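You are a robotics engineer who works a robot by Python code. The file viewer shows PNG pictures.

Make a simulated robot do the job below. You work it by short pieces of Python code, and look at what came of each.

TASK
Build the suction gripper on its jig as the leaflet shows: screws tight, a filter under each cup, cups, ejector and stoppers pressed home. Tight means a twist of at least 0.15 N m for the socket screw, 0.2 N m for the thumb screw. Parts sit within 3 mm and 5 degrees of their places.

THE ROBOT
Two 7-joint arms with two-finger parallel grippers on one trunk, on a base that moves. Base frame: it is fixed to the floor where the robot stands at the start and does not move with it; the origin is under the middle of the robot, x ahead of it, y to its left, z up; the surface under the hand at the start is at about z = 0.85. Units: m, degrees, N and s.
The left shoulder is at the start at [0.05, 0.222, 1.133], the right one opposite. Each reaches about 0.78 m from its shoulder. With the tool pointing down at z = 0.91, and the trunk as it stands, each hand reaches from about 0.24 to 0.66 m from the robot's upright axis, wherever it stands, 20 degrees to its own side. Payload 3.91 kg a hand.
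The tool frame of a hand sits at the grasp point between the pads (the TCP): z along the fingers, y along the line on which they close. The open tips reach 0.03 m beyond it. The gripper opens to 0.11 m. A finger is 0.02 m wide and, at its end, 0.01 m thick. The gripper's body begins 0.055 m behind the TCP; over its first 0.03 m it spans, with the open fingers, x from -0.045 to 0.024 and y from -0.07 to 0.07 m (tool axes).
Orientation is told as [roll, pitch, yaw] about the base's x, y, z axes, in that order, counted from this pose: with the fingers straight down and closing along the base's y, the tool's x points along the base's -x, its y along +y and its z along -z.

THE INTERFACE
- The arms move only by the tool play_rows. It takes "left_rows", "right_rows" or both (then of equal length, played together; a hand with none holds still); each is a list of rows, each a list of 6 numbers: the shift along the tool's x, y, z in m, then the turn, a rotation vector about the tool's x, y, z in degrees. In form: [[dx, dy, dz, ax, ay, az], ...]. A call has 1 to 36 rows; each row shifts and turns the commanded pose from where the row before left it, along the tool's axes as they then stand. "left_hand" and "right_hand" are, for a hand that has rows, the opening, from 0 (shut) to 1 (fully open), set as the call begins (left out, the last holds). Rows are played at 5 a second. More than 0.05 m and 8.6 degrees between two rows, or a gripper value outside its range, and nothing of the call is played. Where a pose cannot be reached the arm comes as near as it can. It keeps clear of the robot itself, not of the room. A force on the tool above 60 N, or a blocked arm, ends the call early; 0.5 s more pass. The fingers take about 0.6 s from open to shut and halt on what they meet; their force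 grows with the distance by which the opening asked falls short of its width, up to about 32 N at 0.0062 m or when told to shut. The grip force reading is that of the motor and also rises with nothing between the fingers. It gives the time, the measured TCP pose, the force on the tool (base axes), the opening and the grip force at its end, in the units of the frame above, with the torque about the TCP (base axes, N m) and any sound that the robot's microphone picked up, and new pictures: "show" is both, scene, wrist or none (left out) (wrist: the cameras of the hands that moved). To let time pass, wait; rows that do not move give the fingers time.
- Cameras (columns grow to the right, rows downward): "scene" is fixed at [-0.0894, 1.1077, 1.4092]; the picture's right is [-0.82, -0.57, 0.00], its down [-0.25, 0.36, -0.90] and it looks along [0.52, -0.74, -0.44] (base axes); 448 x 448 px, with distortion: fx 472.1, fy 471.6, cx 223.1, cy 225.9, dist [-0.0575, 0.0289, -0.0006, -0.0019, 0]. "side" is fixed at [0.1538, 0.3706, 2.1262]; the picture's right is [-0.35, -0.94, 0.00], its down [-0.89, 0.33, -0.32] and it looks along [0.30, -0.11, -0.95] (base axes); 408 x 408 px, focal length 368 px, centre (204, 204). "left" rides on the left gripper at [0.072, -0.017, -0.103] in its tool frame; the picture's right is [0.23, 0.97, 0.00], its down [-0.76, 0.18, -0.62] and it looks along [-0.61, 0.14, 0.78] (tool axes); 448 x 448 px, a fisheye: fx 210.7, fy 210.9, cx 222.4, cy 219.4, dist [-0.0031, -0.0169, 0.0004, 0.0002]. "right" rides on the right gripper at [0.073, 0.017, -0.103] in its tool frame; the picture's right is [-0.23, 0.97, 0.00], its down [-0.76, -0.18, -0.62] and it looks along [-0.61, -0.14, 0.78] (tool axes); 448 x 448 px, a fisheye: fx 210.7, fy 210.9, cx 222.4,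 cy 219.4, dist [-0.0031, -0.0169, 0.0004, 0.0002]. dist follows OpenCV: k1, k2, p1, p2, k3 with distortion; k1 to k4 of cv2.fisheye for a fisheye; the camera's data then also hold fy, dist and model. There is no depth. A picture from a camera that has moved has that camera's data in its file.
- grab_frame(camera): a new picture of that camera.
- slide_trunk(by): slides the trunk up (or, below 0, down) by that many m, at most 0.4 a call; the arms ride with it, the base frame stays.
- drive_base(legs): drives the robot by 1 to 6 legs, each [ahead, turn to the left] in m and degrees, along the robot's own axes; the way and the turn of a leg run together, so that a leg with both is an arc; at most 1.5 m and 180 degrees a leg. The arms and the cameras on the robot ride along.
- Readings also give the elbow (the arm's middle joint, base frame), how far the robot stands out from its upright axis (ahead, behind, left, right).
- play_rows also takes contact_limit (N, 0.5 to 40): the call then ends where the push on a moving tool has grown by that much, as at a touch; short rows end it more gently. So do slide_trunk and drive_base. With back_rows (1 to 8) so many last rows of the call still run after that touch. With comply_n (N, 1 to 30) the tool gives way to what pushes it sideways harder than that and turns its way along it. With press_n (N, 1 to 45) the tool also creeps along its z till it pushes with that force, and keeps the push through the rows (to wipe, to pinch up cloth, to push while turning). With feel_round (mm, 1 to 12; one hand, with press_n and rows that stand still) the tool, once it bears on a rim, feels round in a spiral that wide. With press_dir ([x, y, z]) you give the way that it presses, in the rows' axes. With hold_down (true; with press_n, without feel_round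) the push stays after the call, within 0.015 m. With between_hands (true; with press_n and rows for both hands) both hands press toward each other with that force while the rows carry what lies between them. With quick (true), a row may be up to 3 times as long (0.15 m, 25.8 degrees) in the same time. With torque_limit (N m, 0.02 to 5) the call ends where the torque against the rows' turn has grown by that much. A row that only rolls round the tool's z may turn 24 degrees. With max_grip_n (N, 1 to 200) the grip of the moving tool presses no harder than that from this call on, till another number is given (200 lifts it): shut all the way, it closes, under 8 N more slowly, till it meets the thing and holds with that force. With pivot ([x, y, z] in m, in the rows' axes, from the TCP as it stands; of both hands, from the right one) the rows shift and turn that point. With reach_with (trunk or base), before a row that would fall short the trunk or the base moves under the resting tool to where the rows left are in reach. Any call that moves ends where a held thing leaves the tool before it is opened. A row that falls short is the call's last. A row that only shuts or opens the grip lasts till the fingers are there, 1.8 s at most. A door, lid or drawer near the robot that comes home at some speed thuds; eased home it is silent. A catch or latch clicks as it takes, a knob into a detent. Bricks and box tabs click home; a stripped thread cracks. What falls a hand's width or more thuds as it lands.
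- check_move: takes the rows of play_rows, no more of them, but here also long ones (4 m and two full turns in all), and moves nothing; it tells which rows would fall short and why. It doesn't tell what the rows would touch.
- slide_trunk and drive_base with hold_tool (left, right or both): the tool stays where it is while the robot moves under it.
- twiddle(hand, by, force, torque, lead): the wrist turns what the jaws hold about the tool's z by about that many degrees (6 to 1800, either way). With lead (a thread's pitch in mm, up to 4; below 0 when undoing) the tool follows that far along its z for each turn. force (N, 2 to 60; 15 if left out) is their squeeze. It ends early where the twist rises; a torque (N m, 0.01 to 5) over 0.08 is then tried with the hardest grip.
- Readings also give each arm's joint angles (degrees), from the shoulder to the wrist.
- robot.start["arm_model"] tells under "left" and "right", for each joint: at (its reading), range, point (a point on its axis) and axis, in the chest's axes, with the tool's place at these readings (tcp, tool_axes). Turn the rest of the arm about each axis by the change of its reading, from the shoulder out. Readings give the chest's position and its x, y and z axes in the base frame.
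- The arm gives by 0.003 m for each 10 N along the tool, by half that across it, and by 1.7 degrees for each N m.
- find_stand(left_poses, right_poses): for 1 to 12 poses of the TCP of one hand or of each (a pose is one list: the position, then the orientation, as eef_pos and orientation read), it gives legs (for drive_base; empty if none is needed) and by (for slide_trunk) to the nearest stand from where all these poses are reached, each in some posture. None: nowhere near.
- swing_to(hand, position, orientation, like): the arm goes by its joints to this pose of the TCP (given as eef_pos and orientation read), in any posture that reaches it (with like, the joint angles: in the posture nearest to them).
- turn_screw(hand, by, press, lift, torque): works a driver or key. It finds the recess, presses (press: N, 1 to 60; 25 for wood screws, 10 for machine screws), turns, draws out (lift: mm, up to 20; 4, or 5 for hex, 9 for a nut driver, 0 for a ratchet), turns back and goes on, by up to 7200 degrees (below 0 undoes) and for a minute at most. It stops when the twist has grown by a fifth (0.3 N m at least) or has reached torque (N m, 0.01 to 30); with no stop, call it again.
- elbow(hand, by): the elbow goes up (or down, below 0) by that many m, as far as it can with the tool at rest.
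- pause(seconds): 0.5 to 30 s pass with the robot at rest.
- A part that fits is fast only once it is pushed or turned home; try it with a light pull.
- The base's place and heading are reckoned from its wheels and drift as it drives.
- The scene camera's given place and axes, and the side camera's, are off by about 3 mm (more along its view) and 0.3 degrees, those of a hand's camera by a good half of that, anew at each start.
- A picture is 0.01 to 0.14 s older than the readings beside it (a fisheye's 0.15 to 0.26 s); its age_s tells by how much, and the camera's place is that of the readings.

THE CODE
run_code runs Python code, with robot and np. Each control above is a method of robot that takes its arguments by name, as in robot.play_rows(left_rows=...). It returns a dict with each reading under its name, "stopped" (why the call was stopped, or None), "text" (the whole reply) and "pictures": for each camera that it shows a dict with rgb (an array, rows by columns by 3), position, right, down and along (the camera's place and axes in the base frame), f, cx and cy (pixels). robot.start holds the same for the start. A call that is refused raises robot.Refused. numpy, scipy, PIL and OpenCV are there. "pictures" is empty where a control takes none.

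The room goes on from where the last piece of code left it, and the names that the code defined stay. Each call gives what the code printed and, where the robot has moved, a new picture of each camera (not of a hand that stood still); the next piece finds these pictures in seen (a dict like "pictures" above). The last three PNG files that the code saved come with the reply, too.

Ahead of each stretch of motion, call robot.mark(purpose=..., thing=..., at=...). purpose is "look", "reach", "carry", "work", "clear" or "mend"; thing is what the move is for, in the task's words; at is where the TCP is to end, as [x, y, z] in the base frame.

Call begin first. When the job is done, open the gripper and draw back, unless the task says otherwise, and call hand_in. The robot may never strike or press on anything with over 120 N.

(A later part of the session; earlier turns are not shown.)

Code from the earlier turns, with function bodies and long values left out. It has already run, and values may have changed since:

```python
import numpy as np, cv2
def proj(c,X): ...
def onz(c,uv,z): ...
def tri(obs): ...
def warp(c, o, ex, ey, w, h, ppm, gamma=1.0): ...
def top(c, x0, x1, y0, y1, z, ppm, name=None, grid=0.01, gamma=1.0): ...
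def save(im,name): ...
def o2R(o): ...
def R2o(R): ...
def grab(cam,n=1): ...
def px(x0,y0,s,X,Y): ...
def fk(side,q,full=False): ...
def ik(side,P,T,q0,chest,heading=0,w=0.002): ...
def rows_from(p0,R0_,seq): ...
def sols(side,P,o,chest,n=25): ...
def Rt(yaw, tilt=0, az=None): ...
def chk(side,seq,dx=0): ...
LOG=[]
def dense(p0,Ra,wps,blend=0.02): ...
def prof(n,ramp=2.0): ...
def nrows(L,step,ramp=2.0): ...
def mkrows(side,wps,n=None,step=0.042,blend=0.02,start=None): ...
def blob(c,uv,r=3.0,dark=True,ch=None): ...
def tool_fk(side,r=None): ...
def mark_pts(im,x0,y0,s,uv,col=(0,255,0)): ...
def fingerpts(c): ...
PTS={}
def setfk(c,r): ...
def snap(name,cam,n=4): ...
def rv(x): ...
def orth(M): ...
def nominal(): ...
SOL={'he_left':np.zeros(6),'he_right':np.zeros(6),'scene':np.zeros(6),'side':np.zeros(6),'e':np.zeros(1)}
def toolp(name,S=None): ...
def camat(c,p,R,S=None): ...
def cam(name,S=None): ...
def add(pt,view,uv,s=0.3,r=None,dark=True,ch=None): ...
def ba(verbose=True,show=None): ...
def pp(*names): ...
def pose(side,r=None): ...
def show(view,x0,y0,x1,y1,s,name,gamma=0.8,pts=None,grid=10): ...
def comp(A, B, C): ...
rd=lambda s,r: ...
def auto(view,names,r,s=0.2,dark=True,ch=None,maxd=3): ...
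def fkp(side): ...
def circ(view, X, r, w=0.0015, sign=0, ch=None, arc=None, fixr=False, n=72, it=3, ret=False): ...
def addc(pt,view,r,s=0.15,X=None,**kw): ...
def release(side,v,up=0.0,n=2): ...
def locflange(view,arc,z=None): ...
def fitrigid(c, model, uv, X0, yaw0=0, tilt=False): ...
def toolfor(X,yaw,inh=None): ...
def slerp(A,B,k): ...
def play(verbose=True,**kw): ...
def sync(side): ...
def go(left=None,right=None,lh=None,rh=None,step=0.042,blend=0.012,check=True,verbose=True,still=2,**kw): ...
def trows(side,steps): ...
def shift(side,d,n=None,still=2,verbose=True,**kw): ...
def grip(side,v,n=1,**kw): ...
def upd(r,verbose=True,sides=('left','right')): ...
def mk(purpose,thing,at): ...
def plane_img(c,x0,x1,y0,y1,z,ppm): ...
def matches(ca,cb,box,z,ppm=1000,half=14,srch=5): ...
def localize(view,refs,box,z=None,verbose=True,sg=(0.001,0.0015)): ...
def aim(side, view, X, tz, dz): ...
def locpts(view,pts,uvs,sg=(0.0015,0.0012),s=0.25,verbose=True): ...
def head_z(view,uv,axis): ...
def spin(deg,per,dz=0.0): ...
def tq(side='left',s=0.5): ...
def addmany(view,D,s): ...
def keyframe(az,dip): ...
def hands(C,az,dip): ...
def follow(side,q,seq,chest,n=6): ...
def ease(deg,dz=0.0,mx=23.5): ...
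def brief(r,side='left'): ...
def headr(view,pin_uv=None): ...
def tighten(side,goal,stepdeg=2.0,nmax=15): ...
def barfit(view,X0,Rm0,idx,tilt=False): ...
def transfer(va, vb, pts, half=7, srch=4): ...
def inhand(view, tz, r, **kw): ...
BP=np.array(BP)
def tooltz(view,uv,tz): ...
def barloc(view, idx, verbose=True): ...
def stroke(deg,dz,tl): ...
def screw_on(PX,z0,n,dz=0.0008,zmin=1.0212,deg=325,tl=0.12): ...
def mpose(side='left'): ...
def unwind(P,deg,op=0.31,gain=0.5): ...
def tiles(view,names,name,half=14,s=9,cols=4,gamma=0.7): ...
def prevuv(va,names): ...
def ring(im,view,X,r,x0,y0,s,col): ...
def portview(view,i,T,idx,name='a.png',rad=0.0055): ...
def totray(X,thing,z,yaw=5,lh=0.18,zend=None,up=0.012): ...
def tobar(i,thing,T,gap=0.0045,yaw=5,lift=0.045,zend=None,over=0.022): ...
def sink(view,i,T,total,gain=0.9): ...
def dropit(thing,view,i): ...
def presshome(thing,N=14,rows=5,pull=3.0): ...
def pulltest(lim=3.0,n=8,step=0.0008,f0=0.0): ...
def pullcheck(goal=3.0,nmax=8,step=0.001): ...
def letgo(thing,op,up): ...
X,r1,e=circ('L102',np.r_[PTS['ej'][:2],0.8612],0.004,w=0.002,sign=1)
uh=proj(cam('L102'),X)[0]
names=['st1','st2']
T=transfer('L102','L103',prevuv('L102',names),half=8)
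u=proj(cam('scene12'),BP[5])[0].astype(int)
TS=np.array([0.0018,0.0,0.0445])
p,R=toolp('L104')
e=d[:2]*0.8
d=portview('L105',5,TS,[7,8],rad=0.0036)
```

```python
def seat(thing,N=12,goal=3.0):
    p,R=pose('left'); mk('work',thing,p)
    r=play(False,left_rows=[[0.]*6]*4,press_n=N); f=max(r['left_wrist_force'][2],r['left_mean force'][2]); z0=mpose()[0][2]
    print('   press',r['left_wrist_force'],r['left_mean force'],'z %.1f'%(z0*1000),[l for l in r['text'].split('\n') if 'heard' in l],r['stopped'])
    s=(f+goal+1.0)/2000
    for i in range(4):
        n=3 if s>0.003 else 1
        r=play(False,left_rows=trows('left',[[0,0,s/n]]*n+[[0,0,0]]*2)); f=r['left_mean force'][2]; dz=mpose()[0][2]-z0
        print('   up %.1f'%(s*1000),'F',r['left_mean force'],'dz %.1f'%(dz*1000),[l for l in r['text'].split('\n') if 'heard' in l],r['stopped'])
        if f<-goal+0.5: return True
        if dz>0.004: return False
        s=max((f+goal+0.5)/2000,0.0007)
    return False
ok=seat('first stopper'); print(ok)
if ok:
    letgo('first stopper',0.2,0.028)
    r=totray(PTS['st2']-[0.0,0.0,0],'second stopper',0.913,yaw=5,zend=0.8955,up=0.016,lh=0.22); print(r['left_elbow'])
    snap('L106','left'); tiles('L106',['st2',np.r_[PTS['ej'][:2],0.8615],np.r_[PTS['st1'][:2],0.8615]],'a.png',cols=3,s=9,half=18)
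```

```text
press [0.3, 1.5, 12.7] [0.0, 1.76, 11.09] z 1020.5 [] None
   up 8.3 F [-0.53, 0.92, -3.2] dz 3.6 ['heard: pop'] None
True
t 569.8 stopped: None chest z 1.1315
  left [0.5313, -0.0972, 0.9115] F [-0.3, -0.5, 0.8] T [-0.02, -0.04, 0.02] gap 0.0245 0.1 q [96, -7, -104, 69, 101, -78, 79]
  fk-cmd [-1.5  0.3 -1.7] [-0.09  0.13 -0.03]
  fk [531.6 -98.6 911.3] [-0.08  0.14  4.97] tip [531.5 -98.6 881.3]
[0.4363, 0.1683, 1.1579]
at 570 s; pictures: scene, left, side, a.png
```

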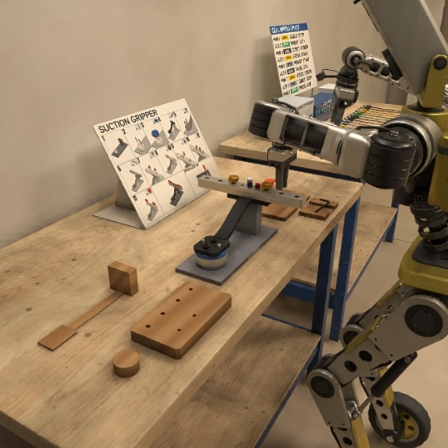

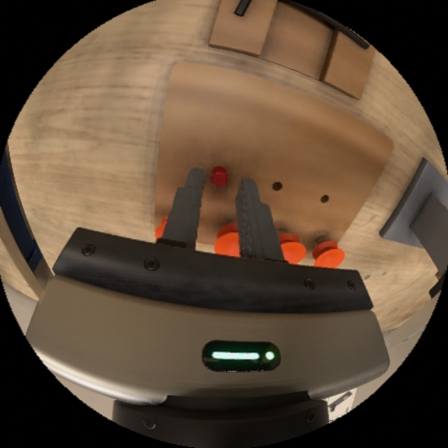

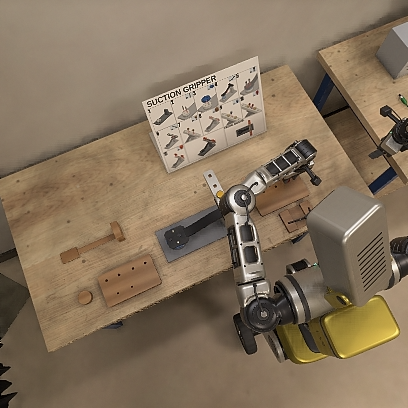

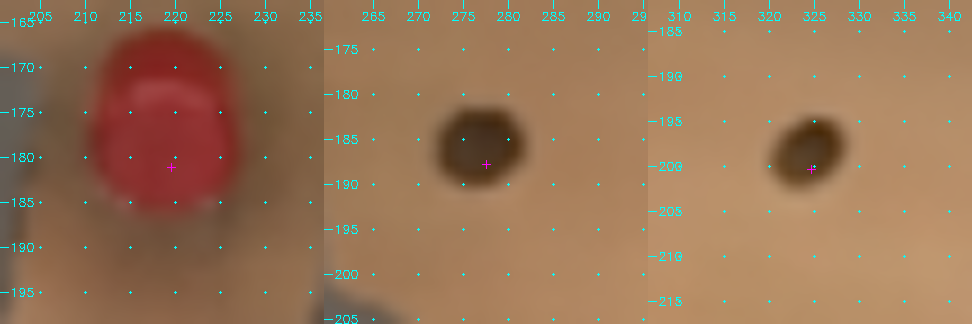

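```python
snap('scene13','scene'); u=proj(cam('scene13'),BP[4])[0].astype(int)
show('scene13',u[0]-30,u[1]-30,u[0]+30,u[1]+15,14,'b.png',pts=[BP[5]+[0,0,t] for t in (0,0.0107)])
PTS['ejh']=np.r_[PTS['ej'][:2],0.8615]; PTS['st1h']=np.r_[PTS['st1'][:2],0.8615]
p,R=locpts('L106',['st2','ejh','st1h'],[(218.9,178.9),(276.9,185.8),(324.3,198.6)])
d=aim('left','L106',PTS['st2'],0.025,0.8955-p[2]); print(p*1000,d*1000)
r=shift('left',[d[0]*0.8+0.0003,d[1]*0.8,d[2]],n=4,still=2,contact_limit=4)
snap('L107','left'); SOL['v_L107']=SOL['v_L106'].copy(); names=['ejh','st1h']
T=transfer('L106','L107',prevuv('L106',names),half=8); print(T.round(2))
p,R=locpts('L107',names,T[:,:2]); print(p*1000, R.T@(PTS['st2']-p)*1000); PG=p.copy()
show('L107',185,150,255,220,12,'a.png',0.6,pts=['st2'],grid=5)
```

```text
L106 d [ 1.16  0.85  0.83 -0.   -0.    0.  ] res px [-0.1  0.   0.1  0.  -0.1 -0. ]
[532.73364763 -97.72403082 912.15891344] [  0.36971109  -1.14533379 -16.65891344]
t 571.3 stopped: None chest z 1.1315
  left [0.5334, -0.0977, 0.8967] F [0.2, 0.8, -0.4] T [0.02, -0.02, -0.02] gap 0.0245 0.0 q [94, -7, -105, 68, 100, -77, 78]
  fk-cmd [0.9 0.8 1.4] [-0.08  0.01  0.06]
  fk [533.6 -98.8 896.7] [-0.1   0.06  5.05] tip [533.6 -98.9 866.7]
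[[282.54 194.55   0.99]
 [331.75 207.41   0.99]]
   L107 d [ 0.28  0.48  0.22  0.   -0.   -0.  ] res px [ 0. -0. -0.  0.]
[533.91934193 -98.35067409 896.96598171] [ 0.89203408 -0.43501927 24.76372765]
at 571 s; pictures: scene, left, side, b.png, a.png
```

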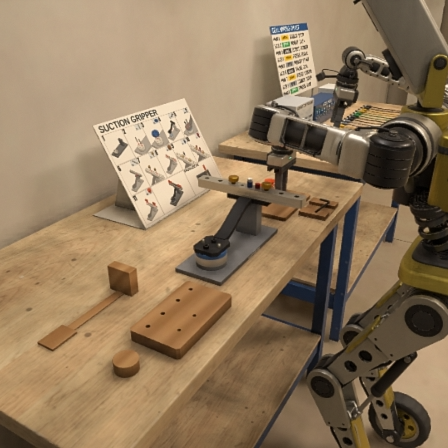

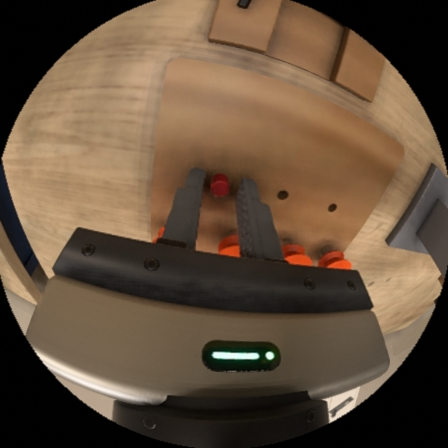

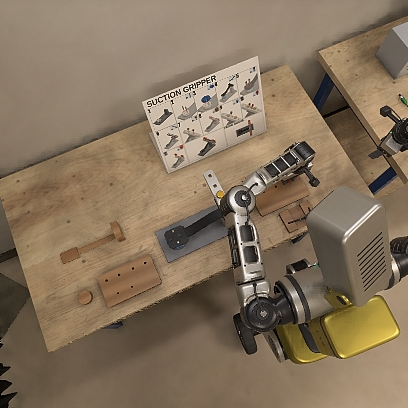

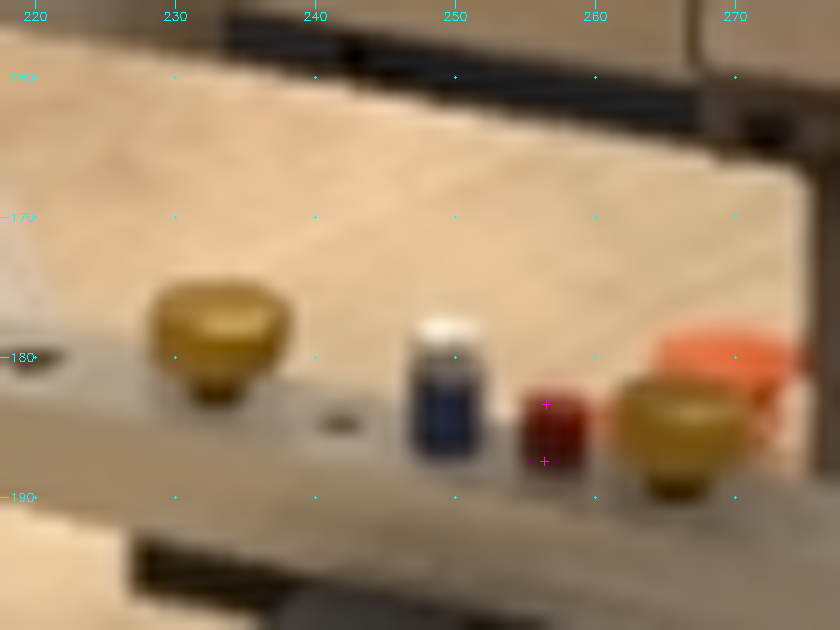

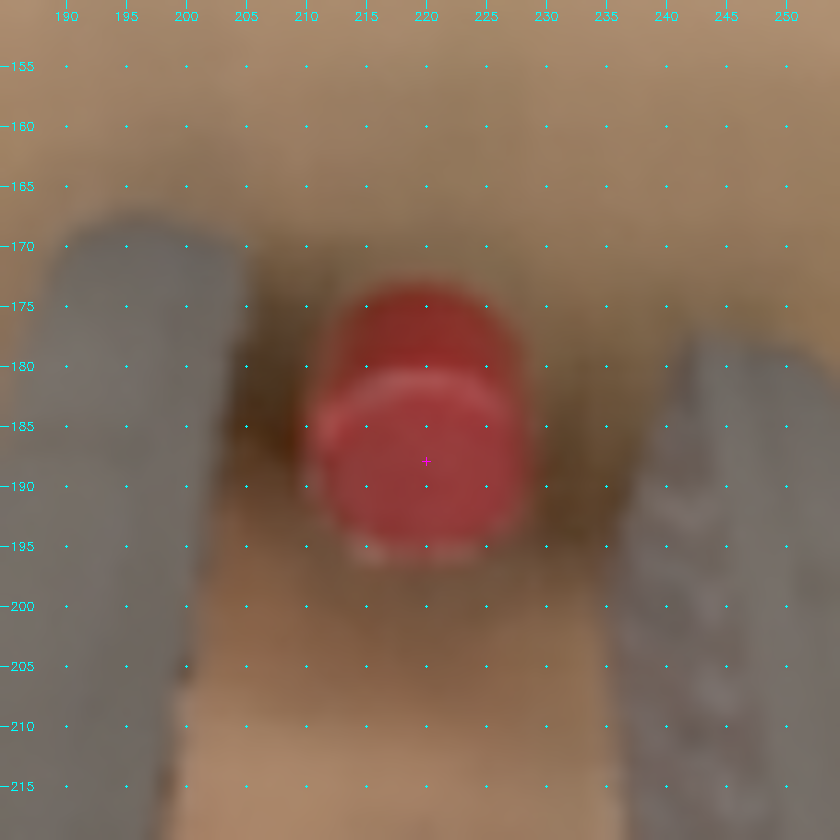

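```python
r=grip('left',0.0,1)
TS=np.array([0.0012,0.0,0.045])
r=tobar(3,'second stopper',TS-[0.001,0,0],yaw=5,gap=0.005,lift=0.05,zend=1.022,over=0.028)
snap('L108','left')
d=portview('L108',3,TS,[7,8],rad=0.0036); d=portview('L108',3,TS,[7,8],rad=0.0036)
print(inhand('L108',0.035,0.006,w=0.002,ch=[1,-1,0],arc=[(130,230)],fixr=True,sign=-1))
```

```text
t 572.1 stopped: None chest z 1.1315
  left [0.5334, -0.0978, 0.8967] F [-0.3, -0.6, -0.1] T [0.0, -0.01, 0.0] gap 0.0112 32.0 q [94, -7, -105, 68, 100, -77, 78]
  fk-cmd [0.4 0.3 0.6] [-0.06  0.01  0.04]
  fk [533.6 -98.8 896.7] [-0.1   0.06  5.05] tip [533.6 -98.9 866.7]
t 575.0 stopped: None chest z 1.1301
  left [0.5025, 0.1761, 1.0372] F [0.3, 0.1, -0.6] T [0.01, -0.01, 0.01] gap 0.0112 32.0 q [111, 45, -98, 108, 106, -92, 67]
  fk-cmd [ 2.2  0.3 -1.3] [-0.03  0.02  0.01]
  fk [ 503.1  176.1 1036.2] [-0.03  0.02  5.01] tip [ 503.1  176.1 1006.2]
  hand [ 503.41  175.39 1039.15] to go [-1.47  0.57 -6.65]
  hand [ 503.42  175.39 1039.2 ] to go [-1.48  0.57 -6.7 ]
(array([ 0.00110326, -0.00028038,  0.03500065]), 0.006, 0.09764505163643768)
at 575 s; pictures: scene, left, side, a.png
```

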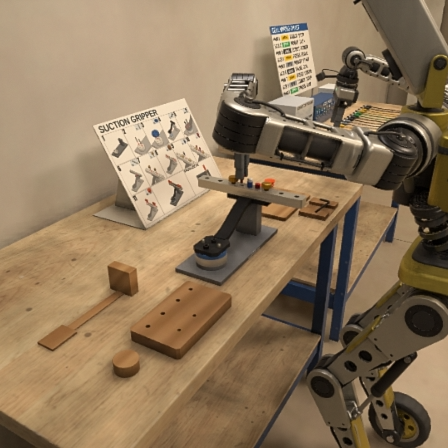

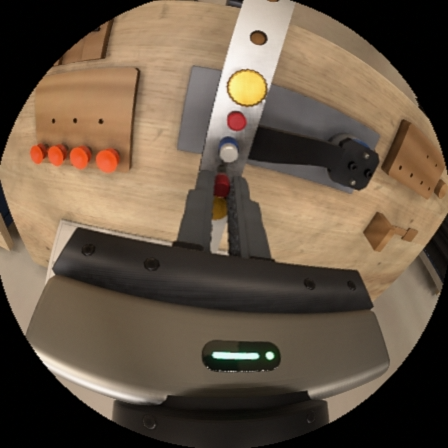

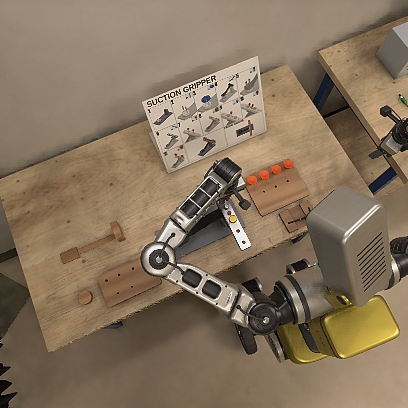

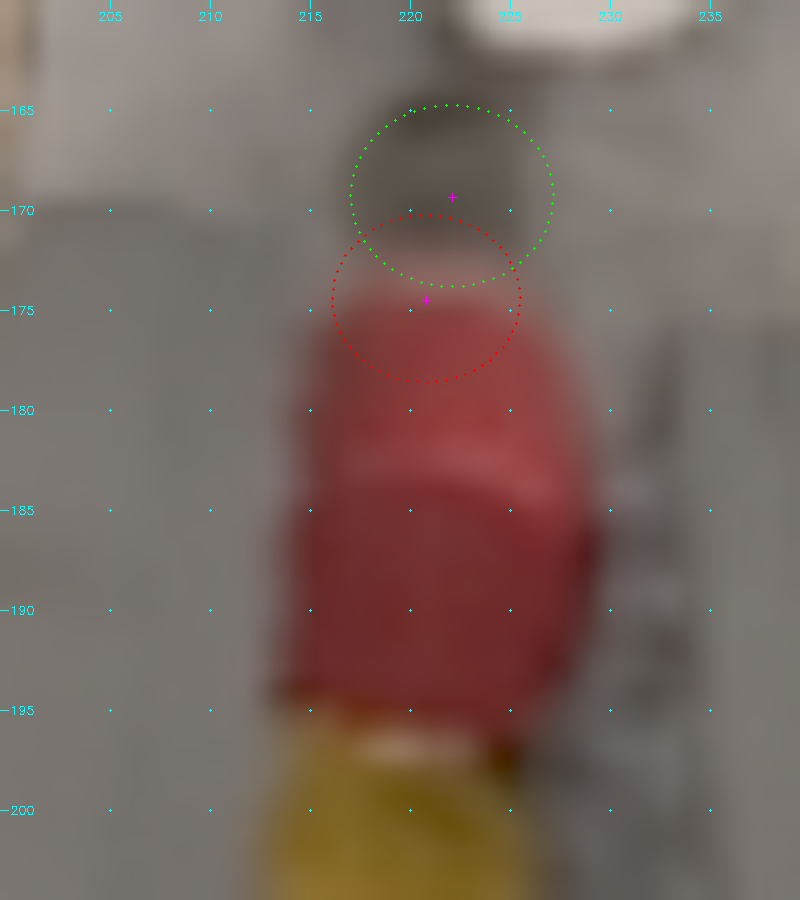

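```python
X7,_,_=circ('L108',BP[7],0.006,w=0.002,sign=1); u7=proj(cam('L108'),X7)[0]
p,R=locpts('L108',[BP[3],BP[7]],[(221.0,168.8),u7]); d=BP[3]-(p+R@TS); print(p*1000,d*1000)
e=d[:2]*0.8; h=-d[2]
r=play(left_rows=trows('left',[[e[0]*0.6,e[1]*0.6,-(h-0.001)/2],[e[0]*0.4,e[1]*0.4,-(h-0.001)/2]]+[[0,0,-0.0015]]*3+[[0,0,-0.002]]*4+[[0,0,0]]),contact_limit=4)
snap('L109','left'); SOL['v_L109']=SOL['v_L108'].copy()
d=portview('L109',3,TS,[7],rad=0.0036)
```

```text
L108 d [ 0.48 -0.09  3.04  0.   -0.    0.05] res px [ 0.4  0.1 -0.2 -0.1]
[ 503.55361597  176.02711941 1039.27433016] [-1.62614114 -0.0749007  -6.77465544]
t 577.5 stopped: stopped in row 10 (left hand): the force on the tool changed by as much as was asked; the commanded pose now lies on the row's line, as far along as the tool got chest z 1.1301
  left [0.5004, 0.175, 1.0212] F [1.0, -0.6, -0.7] T [-0.04, -0.09, -0.05] gap 0.0112 32.3 q [109, 46, -98, 110, 105, -91, 68]
  > heard: snap
  fk-cmd [0. 0. 0.] [-0.05  0.07  0.02]
  fk [ 500.9  176.3 1020. ] [-0.05  0.08  5.03] tip [500.9 176.3 990. ]
  hand [ 500.86  175.8  1020.02] to go [ 1.11  0.17 12.47]
at 577 s; pictures: scene, left, side, a.png
```

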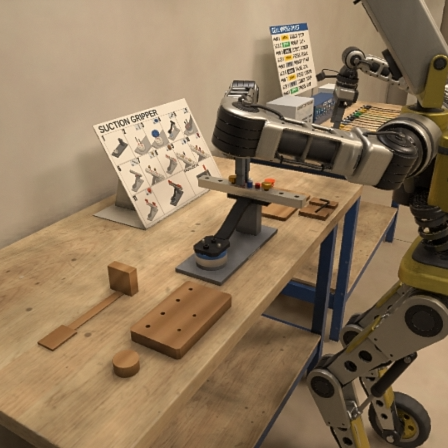

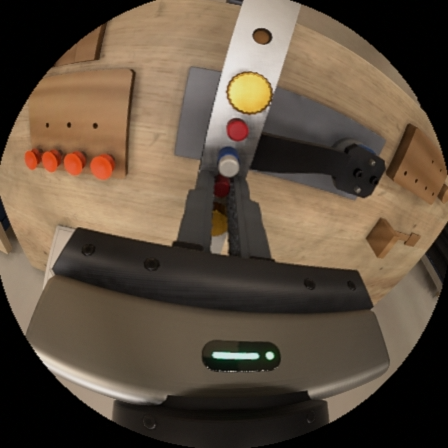

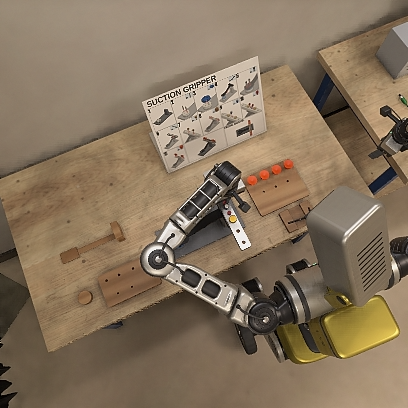

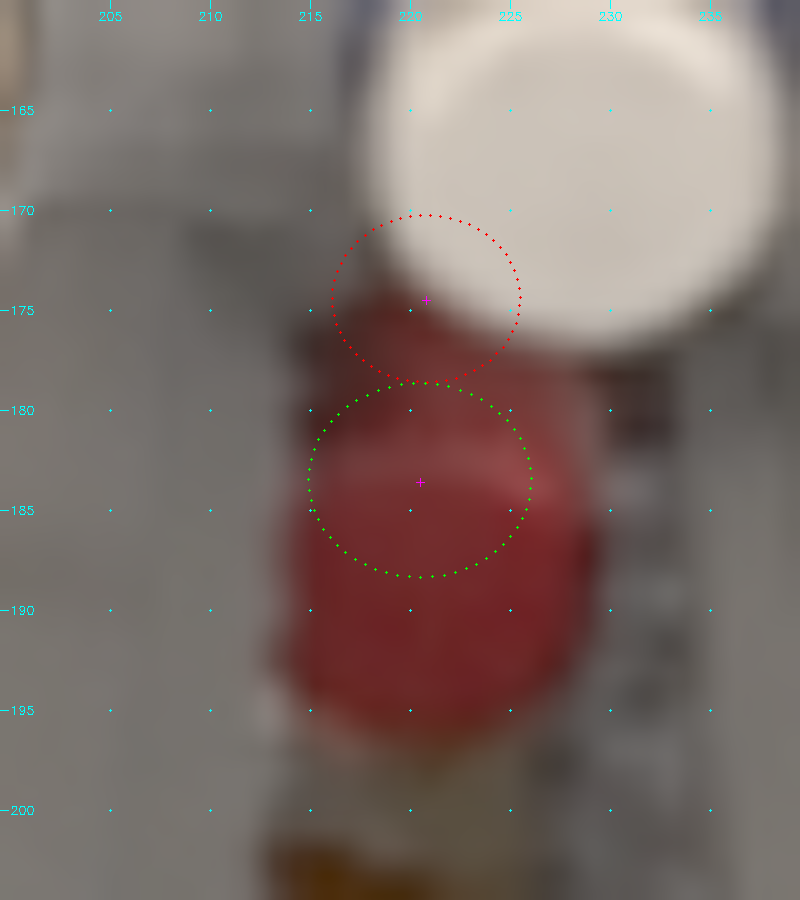

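```python
def seat(thing,N=12,goal=2.5,rows=4,purpose='work'):
    p,R=pose('left'); mk(purpose,thing,p)
    r=play(False,left_rows=[[0.]*6]*rows,press_n=N); f=max(r['left_wrist_force'][2],r['left_mean force'][2]); z0=mpose()[0][2]
    print('   press',r['left_wrist_force'],r['left_mean force'],'z %.1f'%(z0*1000),[l for l in r['text'].split('\n') if 'heard' in l],r['stopped'])
    s=(f+0.5)/3400
    for i in range(6):
        n=2 if s>0.002 else 1
        r=play(False,left_rows=trows('left',[[0,0,s/n]]*n+[[0,0,0]]*2)); f=r['left_mean force'][2]; dz=mpose()[0][2]-z0; hd=[l for l in r['text'].split('\n') if 'heard' in l]
        print('   up %.1f'%(s*1000),'F',r['left_mean force'],'dz %.1f'%(dz*1000),hd,r['stopped'])
        if any('pop' in l for l in hd) or dz>0.003: return False
        if f<-goal+0.4: return True
        s=max((f+goal)/3600,0.0005)
    return False
ok=seat('second stopper'); print(ok)
```

```text
press [-1.3, 0.5, 13.4] [0.21, 0.61, 11.35] z 1021.3 [] None
   up 4.1 F [-0.42, 0.08, 3.97] dz 0.1 [] None
   up 1.8 F [0.23, -0.3, 0.26] dz -0.3 [] None
   up 0.8 F [1.01, -2.12, -0.82] dz -0.4 [] None
   up 0.5 F [2.08, -2.35, -2.55] dz -0.4 [] None
True
at 581 s; pictures: scene, side
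```

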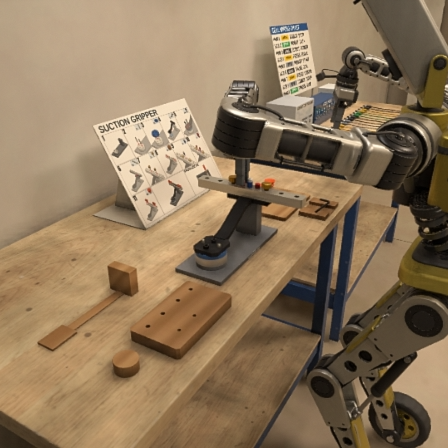

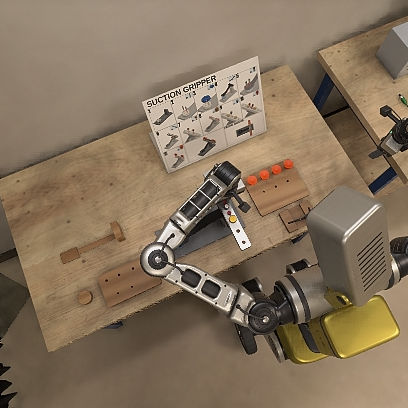

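```python
def pullmore(goal,nmax=5,step=0.0008):
    z0=mpose()[0][2]
    for i in range(nmax):
        r=play(False,left_rows=trows('left',[[0,0,step]]+[[0,0,0]]*2)); f=r['left_mean force'][2]; dz=mpose()[0][2]-z0; hd=[l for l in r['text'].split('\n') if 'heard' in l]
        print('   F',r['left_mean force'],r['left_wrist_force'],'dz %.1f'%(dz*1000),hd,r['stopped'])
        if any('pop' in l for l in hd) or dz>0.003: return False
        if f<-goal: return True
    return None
print(pullmore(6.5))
```

```text
F [1.68, -2.62, -4.74] [1.7, -2.6, -4.2] dz 0.2 [] None
   F [0.13, -3.89, -4.14] [-0.3, -5.1, -5.2] dz 0.0 [] None
   F [1.84, -3.32, -6.38] [1.3, -4.6, -6.2] dz 0.2 [] None
   F [0.35, -0.37, -1.74] [-0.3, 0.1, 0.4] dz 3.8 ['heard: pop'] None
False
at 584 s; pictures: scene, left, side
```

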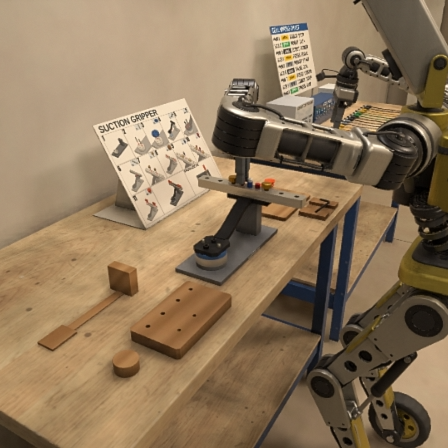

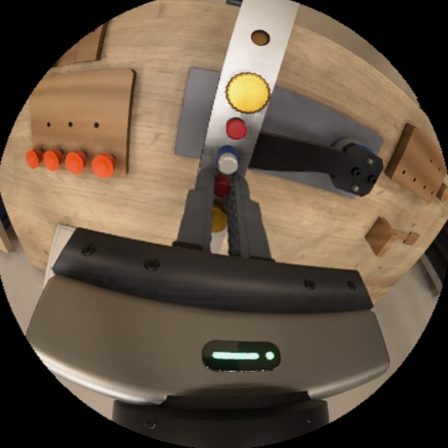

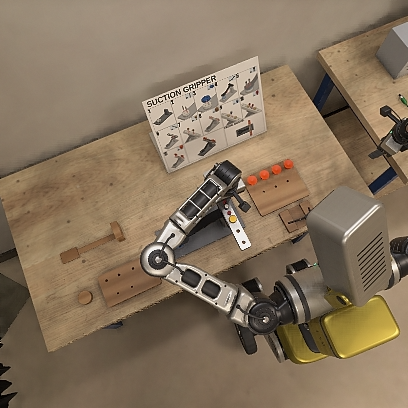

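```python
p,R=pose('left'); mk('mend','second stopper',[p[0],p[1],1.021])
r=play(False,left_rows=trows('left',[[0,0,0.003],[0,0,0.003],[0,0,0.0015],[0,0,0],[0,0,0]])); brief(r)
snap('L110','left'); SOL['v_L110']=SOL['v_L109'].copy()
d=portview('L110',3,TS,[7],rad=0.0036)
r=play(left_rows=trows('left',[[0,0,-0.0015]]*3+[[0,0,-0.002]]*4+[[0,0,0]]),contact_limit=4)
```

```text
t 585.5 None [ 501.1  175.3 1034.1] [-0.   0.1  5.1] F [0.3, 0.4, -0.4] Tz -0.02 gap 0.0112 q7 67.6
  hand [ 501.74  175.17 1033.94] to go [ 0.25  0.79 -1.44]
t 587.5 stopped: None chest z 1.1316
  left [0.5005, 0.1763, 1.0226] F [-1.2, 0.6, 1.7] T [0.02, -0.01, 0.0] gap 0.0112 32.6 q [109, 46, -98, 110, 104, -91, 68]
  fk-cmd [0.  0.3 2.2] [-0.09 -0.1   0.1 ]
  fk [ 500.9  176.2 1022.7] [-0.2  -0.01  5.14] tip [500.9 176.1 992.7]
at 588 s; pictures: scene, side, a.png
```

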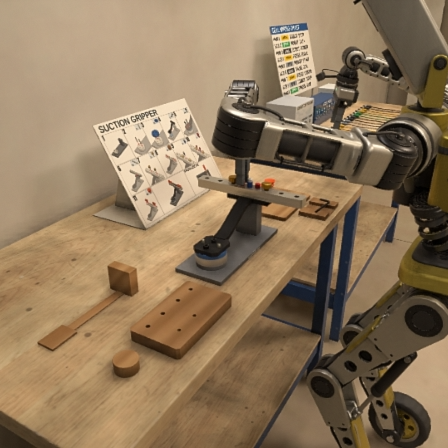

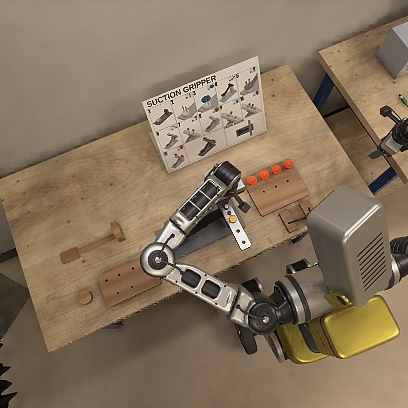

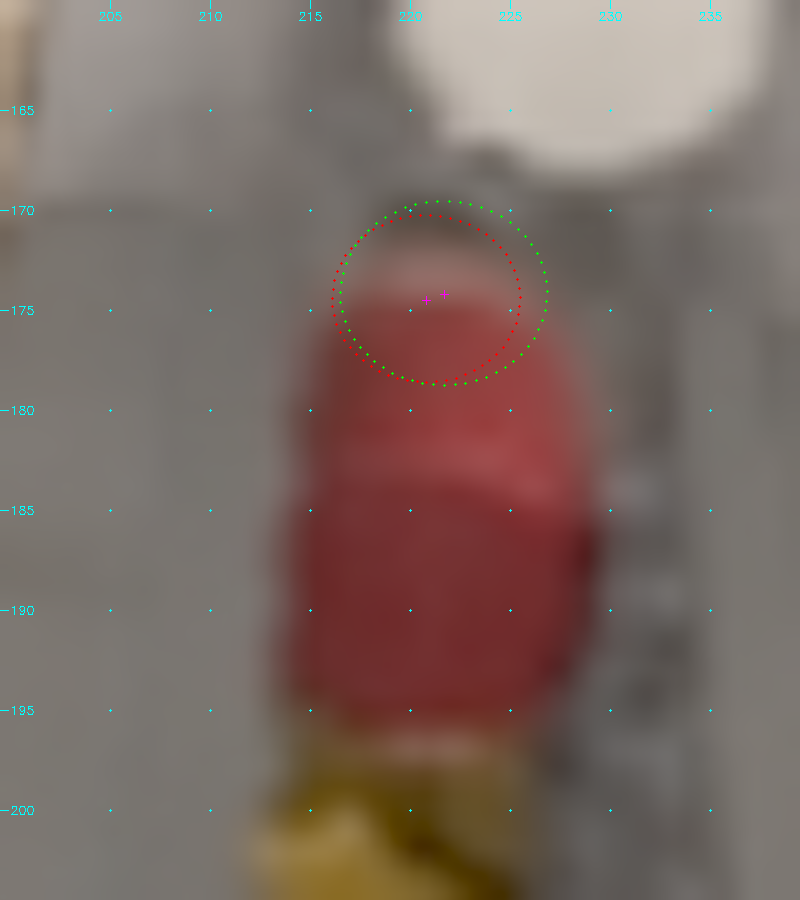

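```python
ok=seat('second stopper',N=12,purpose='mend'); print(ok)
```

```text
press [0.2, 0.6, 11.7] [0.59, 0.02, 8.62] z 1021.4 ['heard: snap'] None
   up 3.6 F [-0.38, 0.91, 5.26] dz -0.2 [] None
   up 2.2 F [0.01, -0.03, 0.28] dz 0.5 [] None
   up 0.8 F [1.38, -2.09, -2.75] dz 0.4 [] None
True
at 591 s; pictures: scene, side
```

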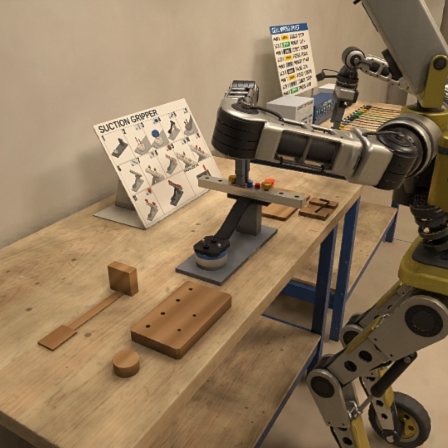

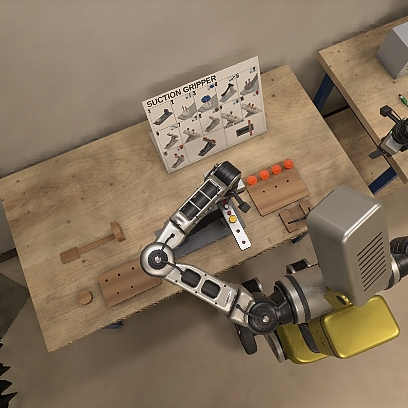

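```python
p,R=pose('left'); mk('clear','second stopper',p+[0,0,0.003])
r=play(True,left_rows=[[0.]*6],left_hand=0.29); sync('left')
tgt=np.r_[BP[5][:2]+[0.001,0],1.0225]
mk('mend','first stopper',tgt)
r=go(left=[(np.r_[BP[4][:2],1.028],Rt(5)),(tgt,Rt(5))],blend=0.01,step=0.012,contact_limit=4)
snap('L111','left')
d=portview('L111',5,np.array([0,0,0.035]),[7,8],rad=0.006); d=portview('L111',5,np.array([0,0,0.035]),[7,8],rad=0.006)
```

```text
t 591.6 stopped: None chest z 1.132
  left [0.4993, 0.1769, 1.0228] F [-0.1, 0.3, 1.0] T [0.01, 0.04, 0.0] gap 0.0315 0.1 q [109, 46, -97, 110, 104, -91, 68]
  fk-cmd [-0.9  1.1  0.4] [-0.12  0.02  0.06]
  fk [ 498.7  176.6 1023. ] [-0.23  0.11  5.07] tip [498.7 176.5 993. ]
t 594.0 stopped: None chest z 1.132
  left [0.4621, 0.1704, 1.0213] F [0.2, -1.2, 0.9] T [0.03, -0.01, 0.01] gap 0.0315 0.2 q [109, 49, -96, 119, 105, -91, 74]
  fk-cmd [ 1.  -1.3 -0.4] [-0.17  0.03 -0.05]
  fk [ 460.8  171.  1022.1] [-0.17  0.05  4.95] tip [460.8 170.9 992.1]
  hand [ 462.57  170.95 1022.54] to go [-3.68  1.42 -0.04]
  hand [ 462.57  170.95 1022.54] to go [-3.68  1.42 -0.04]
at 594 s; pictures: scene, left, side, a.png
```

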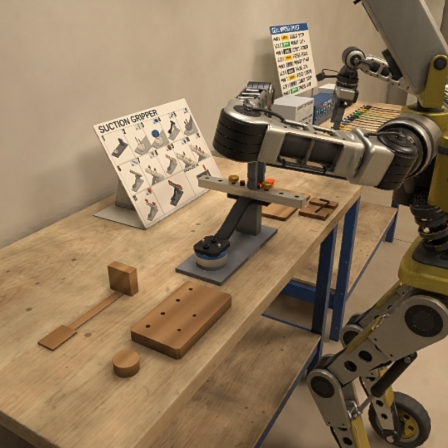

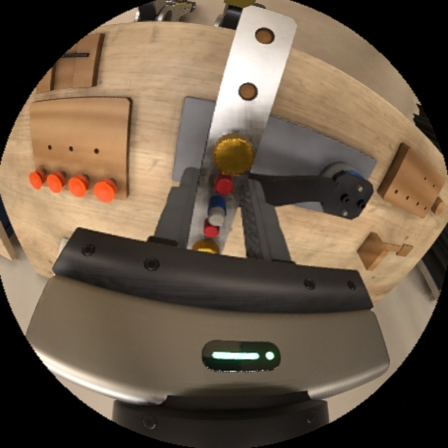

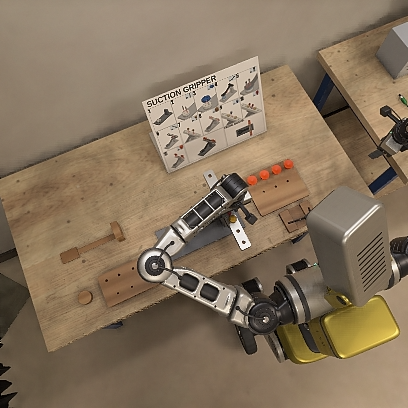

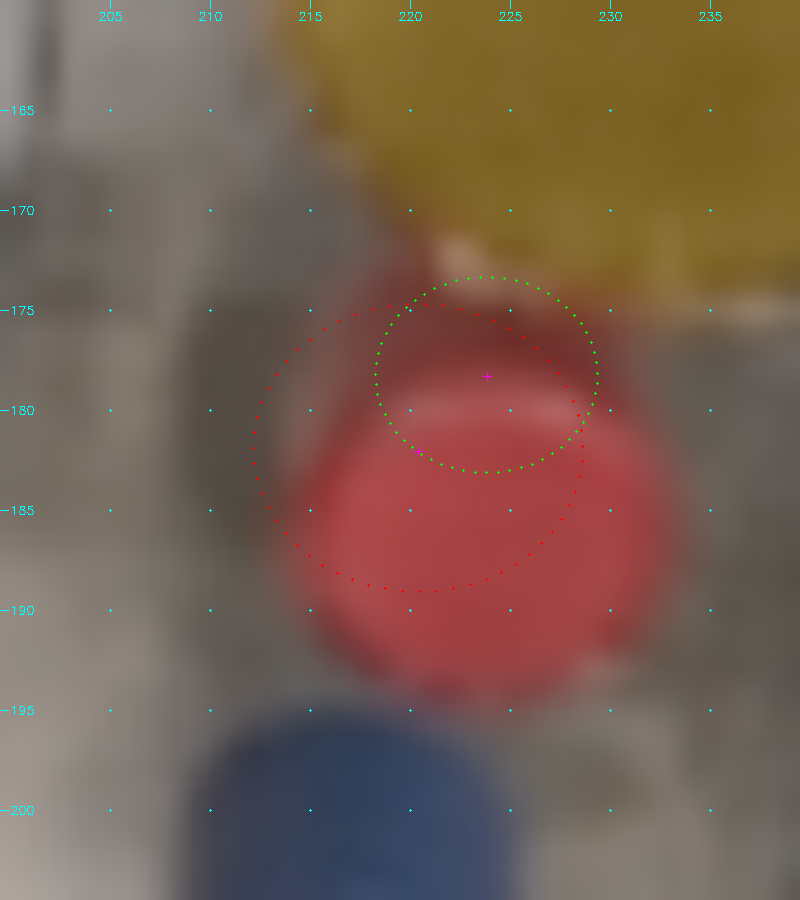

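```python
r=play(False,left_rows=trows('left',[[-0.0013,0.0007,0],[-0.001,0.0005,0],[0,0,0]]),left_hand=0.18)
r=grip('left',0.0,1)
r=play(True,left_rows=trows('left',[[0,0,0.002],[0,0,0.004],[0,0,0.004],[0,0,0.002],[0,0,0],[0,0,0]]))
snap('L112','left'); SOL['v_L112']=SOL['v_L111'].copy()
d=portview('L112',5,np.array([0.0015,0,0.045]),[7,8],rad=0.0036); d=portview('L112',5,np.array([0.0015,0,0.045]),[7,8],rad=0.0036)
print(inhand('L112',0.035,0.006,w=0.002,ch=[1,-1,0],arc=[(130,230)],fixr=True,sign=-1))
```

```text
t 595.3 stopped: None chest z 1.132
  left [0.4582, 0.1724, 1.0224] F [-1.1, -3.0, 0.1] T [-0.08, -0.02, 0.0] gap 0.0113 32.0 q [110, 49, -96, 120, 105, -91, 74]
  fk-cmd [ 0.3 -0.1  0.5] [ 0.04 -0.32 -0.07]
  fk [ 458.   172.9 1022.6] [-0.   -0.42  4.94] tip [458.2 172.9 992.6]
t 596.6 stopped: None chest z 1.132
  left [0.4575, 0.173, 1.0329] F [1.0, -0.2, -0.4] T [0.01, 0.0, -0.01] gap 0.0113 32.2 q [111, 49, -95, 119, 106, -93, 74]
  fk-cmd [-0.3 -0.3 -1.4] [ 0.14 -0.18  0.  ]
  fk [ 457.6  172.6 1033. ] [ 0.11 -0.38  4.99] tip [ 457.8  172.7 1003. ]
  hand [ 459.57  172.7  1033.73] to go [ 0.5  -0.42 -1.22]
  hand [ 459.57  172.7  1033.73] to go [ 0.5  -0.42 -1.22]
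(array([ 1.04262497e-03, -7.47033215e-05,  3.49928512e-02]), 0.006, 0.10875504815787486)
at 597 s; pictures: scene, left, side, a.png
```

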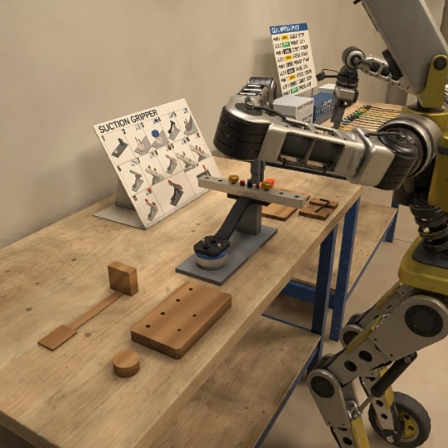

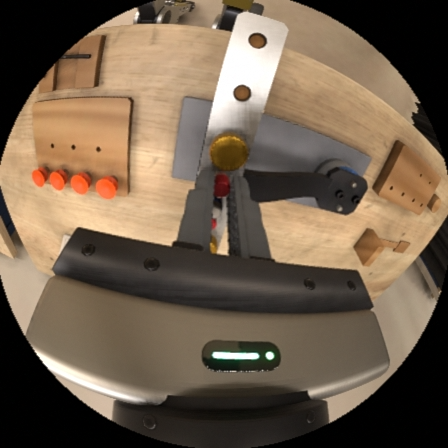

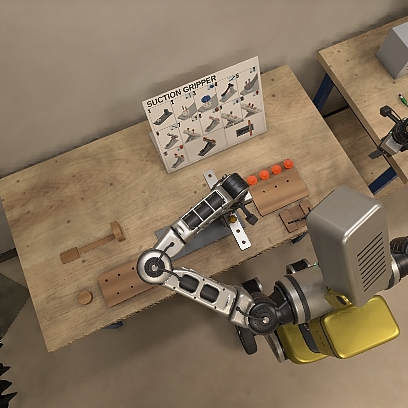

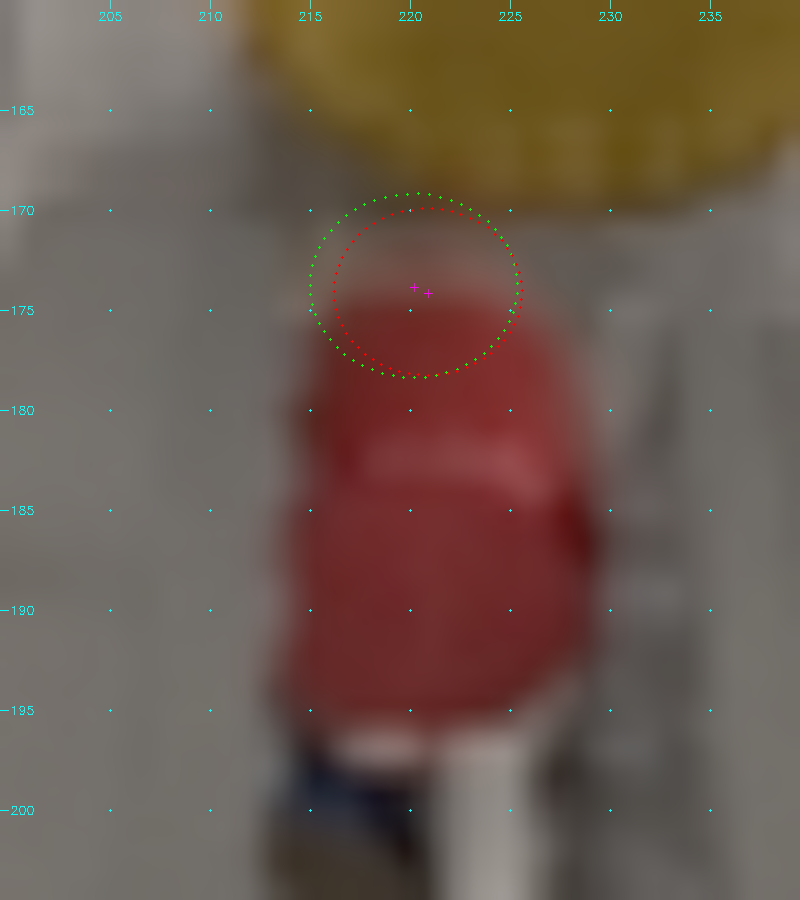

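```python
r=play(left_rows=trows('left',[[0,-0.0002,-0.0015]]+[[0,0,-0.0015]]*2+[[0,0,-0.002]]*3+[[0,0,0]]),contact_limit=4)
if pose('left')[0][2]<1.027:
    ok=seat('first stopper',N=12,purpose='mend'); print(ok)
```

```text
t 598.2 stopped: None chest z 1.132
  left [0.46, 0.1722, 1.021] F [-0.8, -0.7, 0.1] T [0.0, 0.0, 0.02] gap 0.0113 31.9 q [109, 49, -96, 120, 105, -92, 75]
  fk-cmd [ 0.4 -0.5 -0.5] [ 0.12 -0.01  0.  ]
  fk [ 458.   172.1 1022.5] [ 0.14 -0.27  4.99] tip [458.2 172.2 992.5]
   press [-0.4, 1.9, 11.7] [-1.24, 1.37, 9.44] z 1020.5 ['heard: snap'] None
   up 3.6 F [-1.86, 1.45, 2.68] dz -0.1 [] None
   up 1.4 F [-1.81, 1.52, 0.22] dz -0.1 [] None
   up 0.8 F [-0.48, -0.49, -3.26] dz 0.0 [] None
True
at 602 s; pictures: scene, left, side
```

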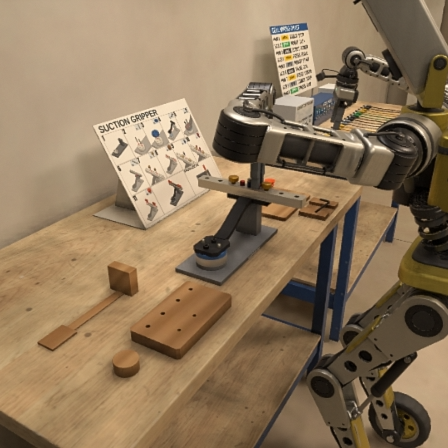

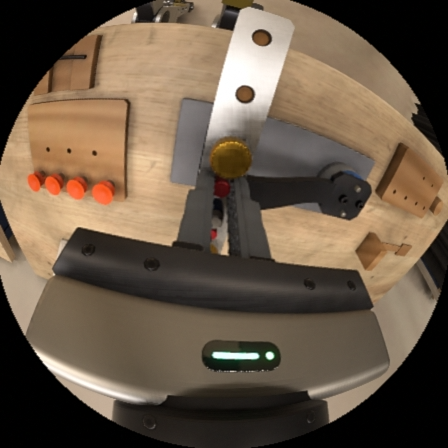

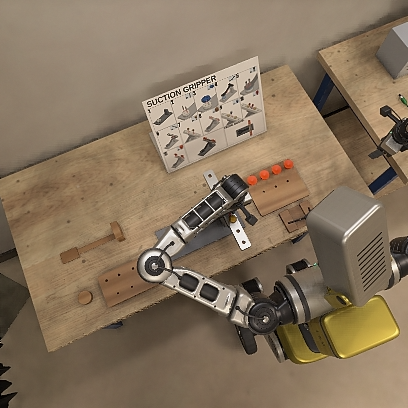

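```python
for r_ in LOG:
    if r_['time_s']>360:
        h=[l for l in r_['text'].split('\n') if 'heard' in l]
        if h: print(r_['time_s'],h)
show('L68',20,185,180,255,7,'a.png',pts=['c1','c2','c3','c4'])
show('L89',300,85,430,265,6,'b.png',pts=['c1','c2','c3','c4'])
show('Rleaf',320,15,380,70,14,'c.png',1.0,pts=[])
```

```text
548.6 ['heard: snap']
563.5 ['heard: snap']
565.7 ['heard: pop']
577.5 ['heard: snap']
584.4 ['heard: pop']
588.5 ['heard: snap']
599.2 ['heard: snap']
at 602 s; pictures: a.png, b.png, c.png
```

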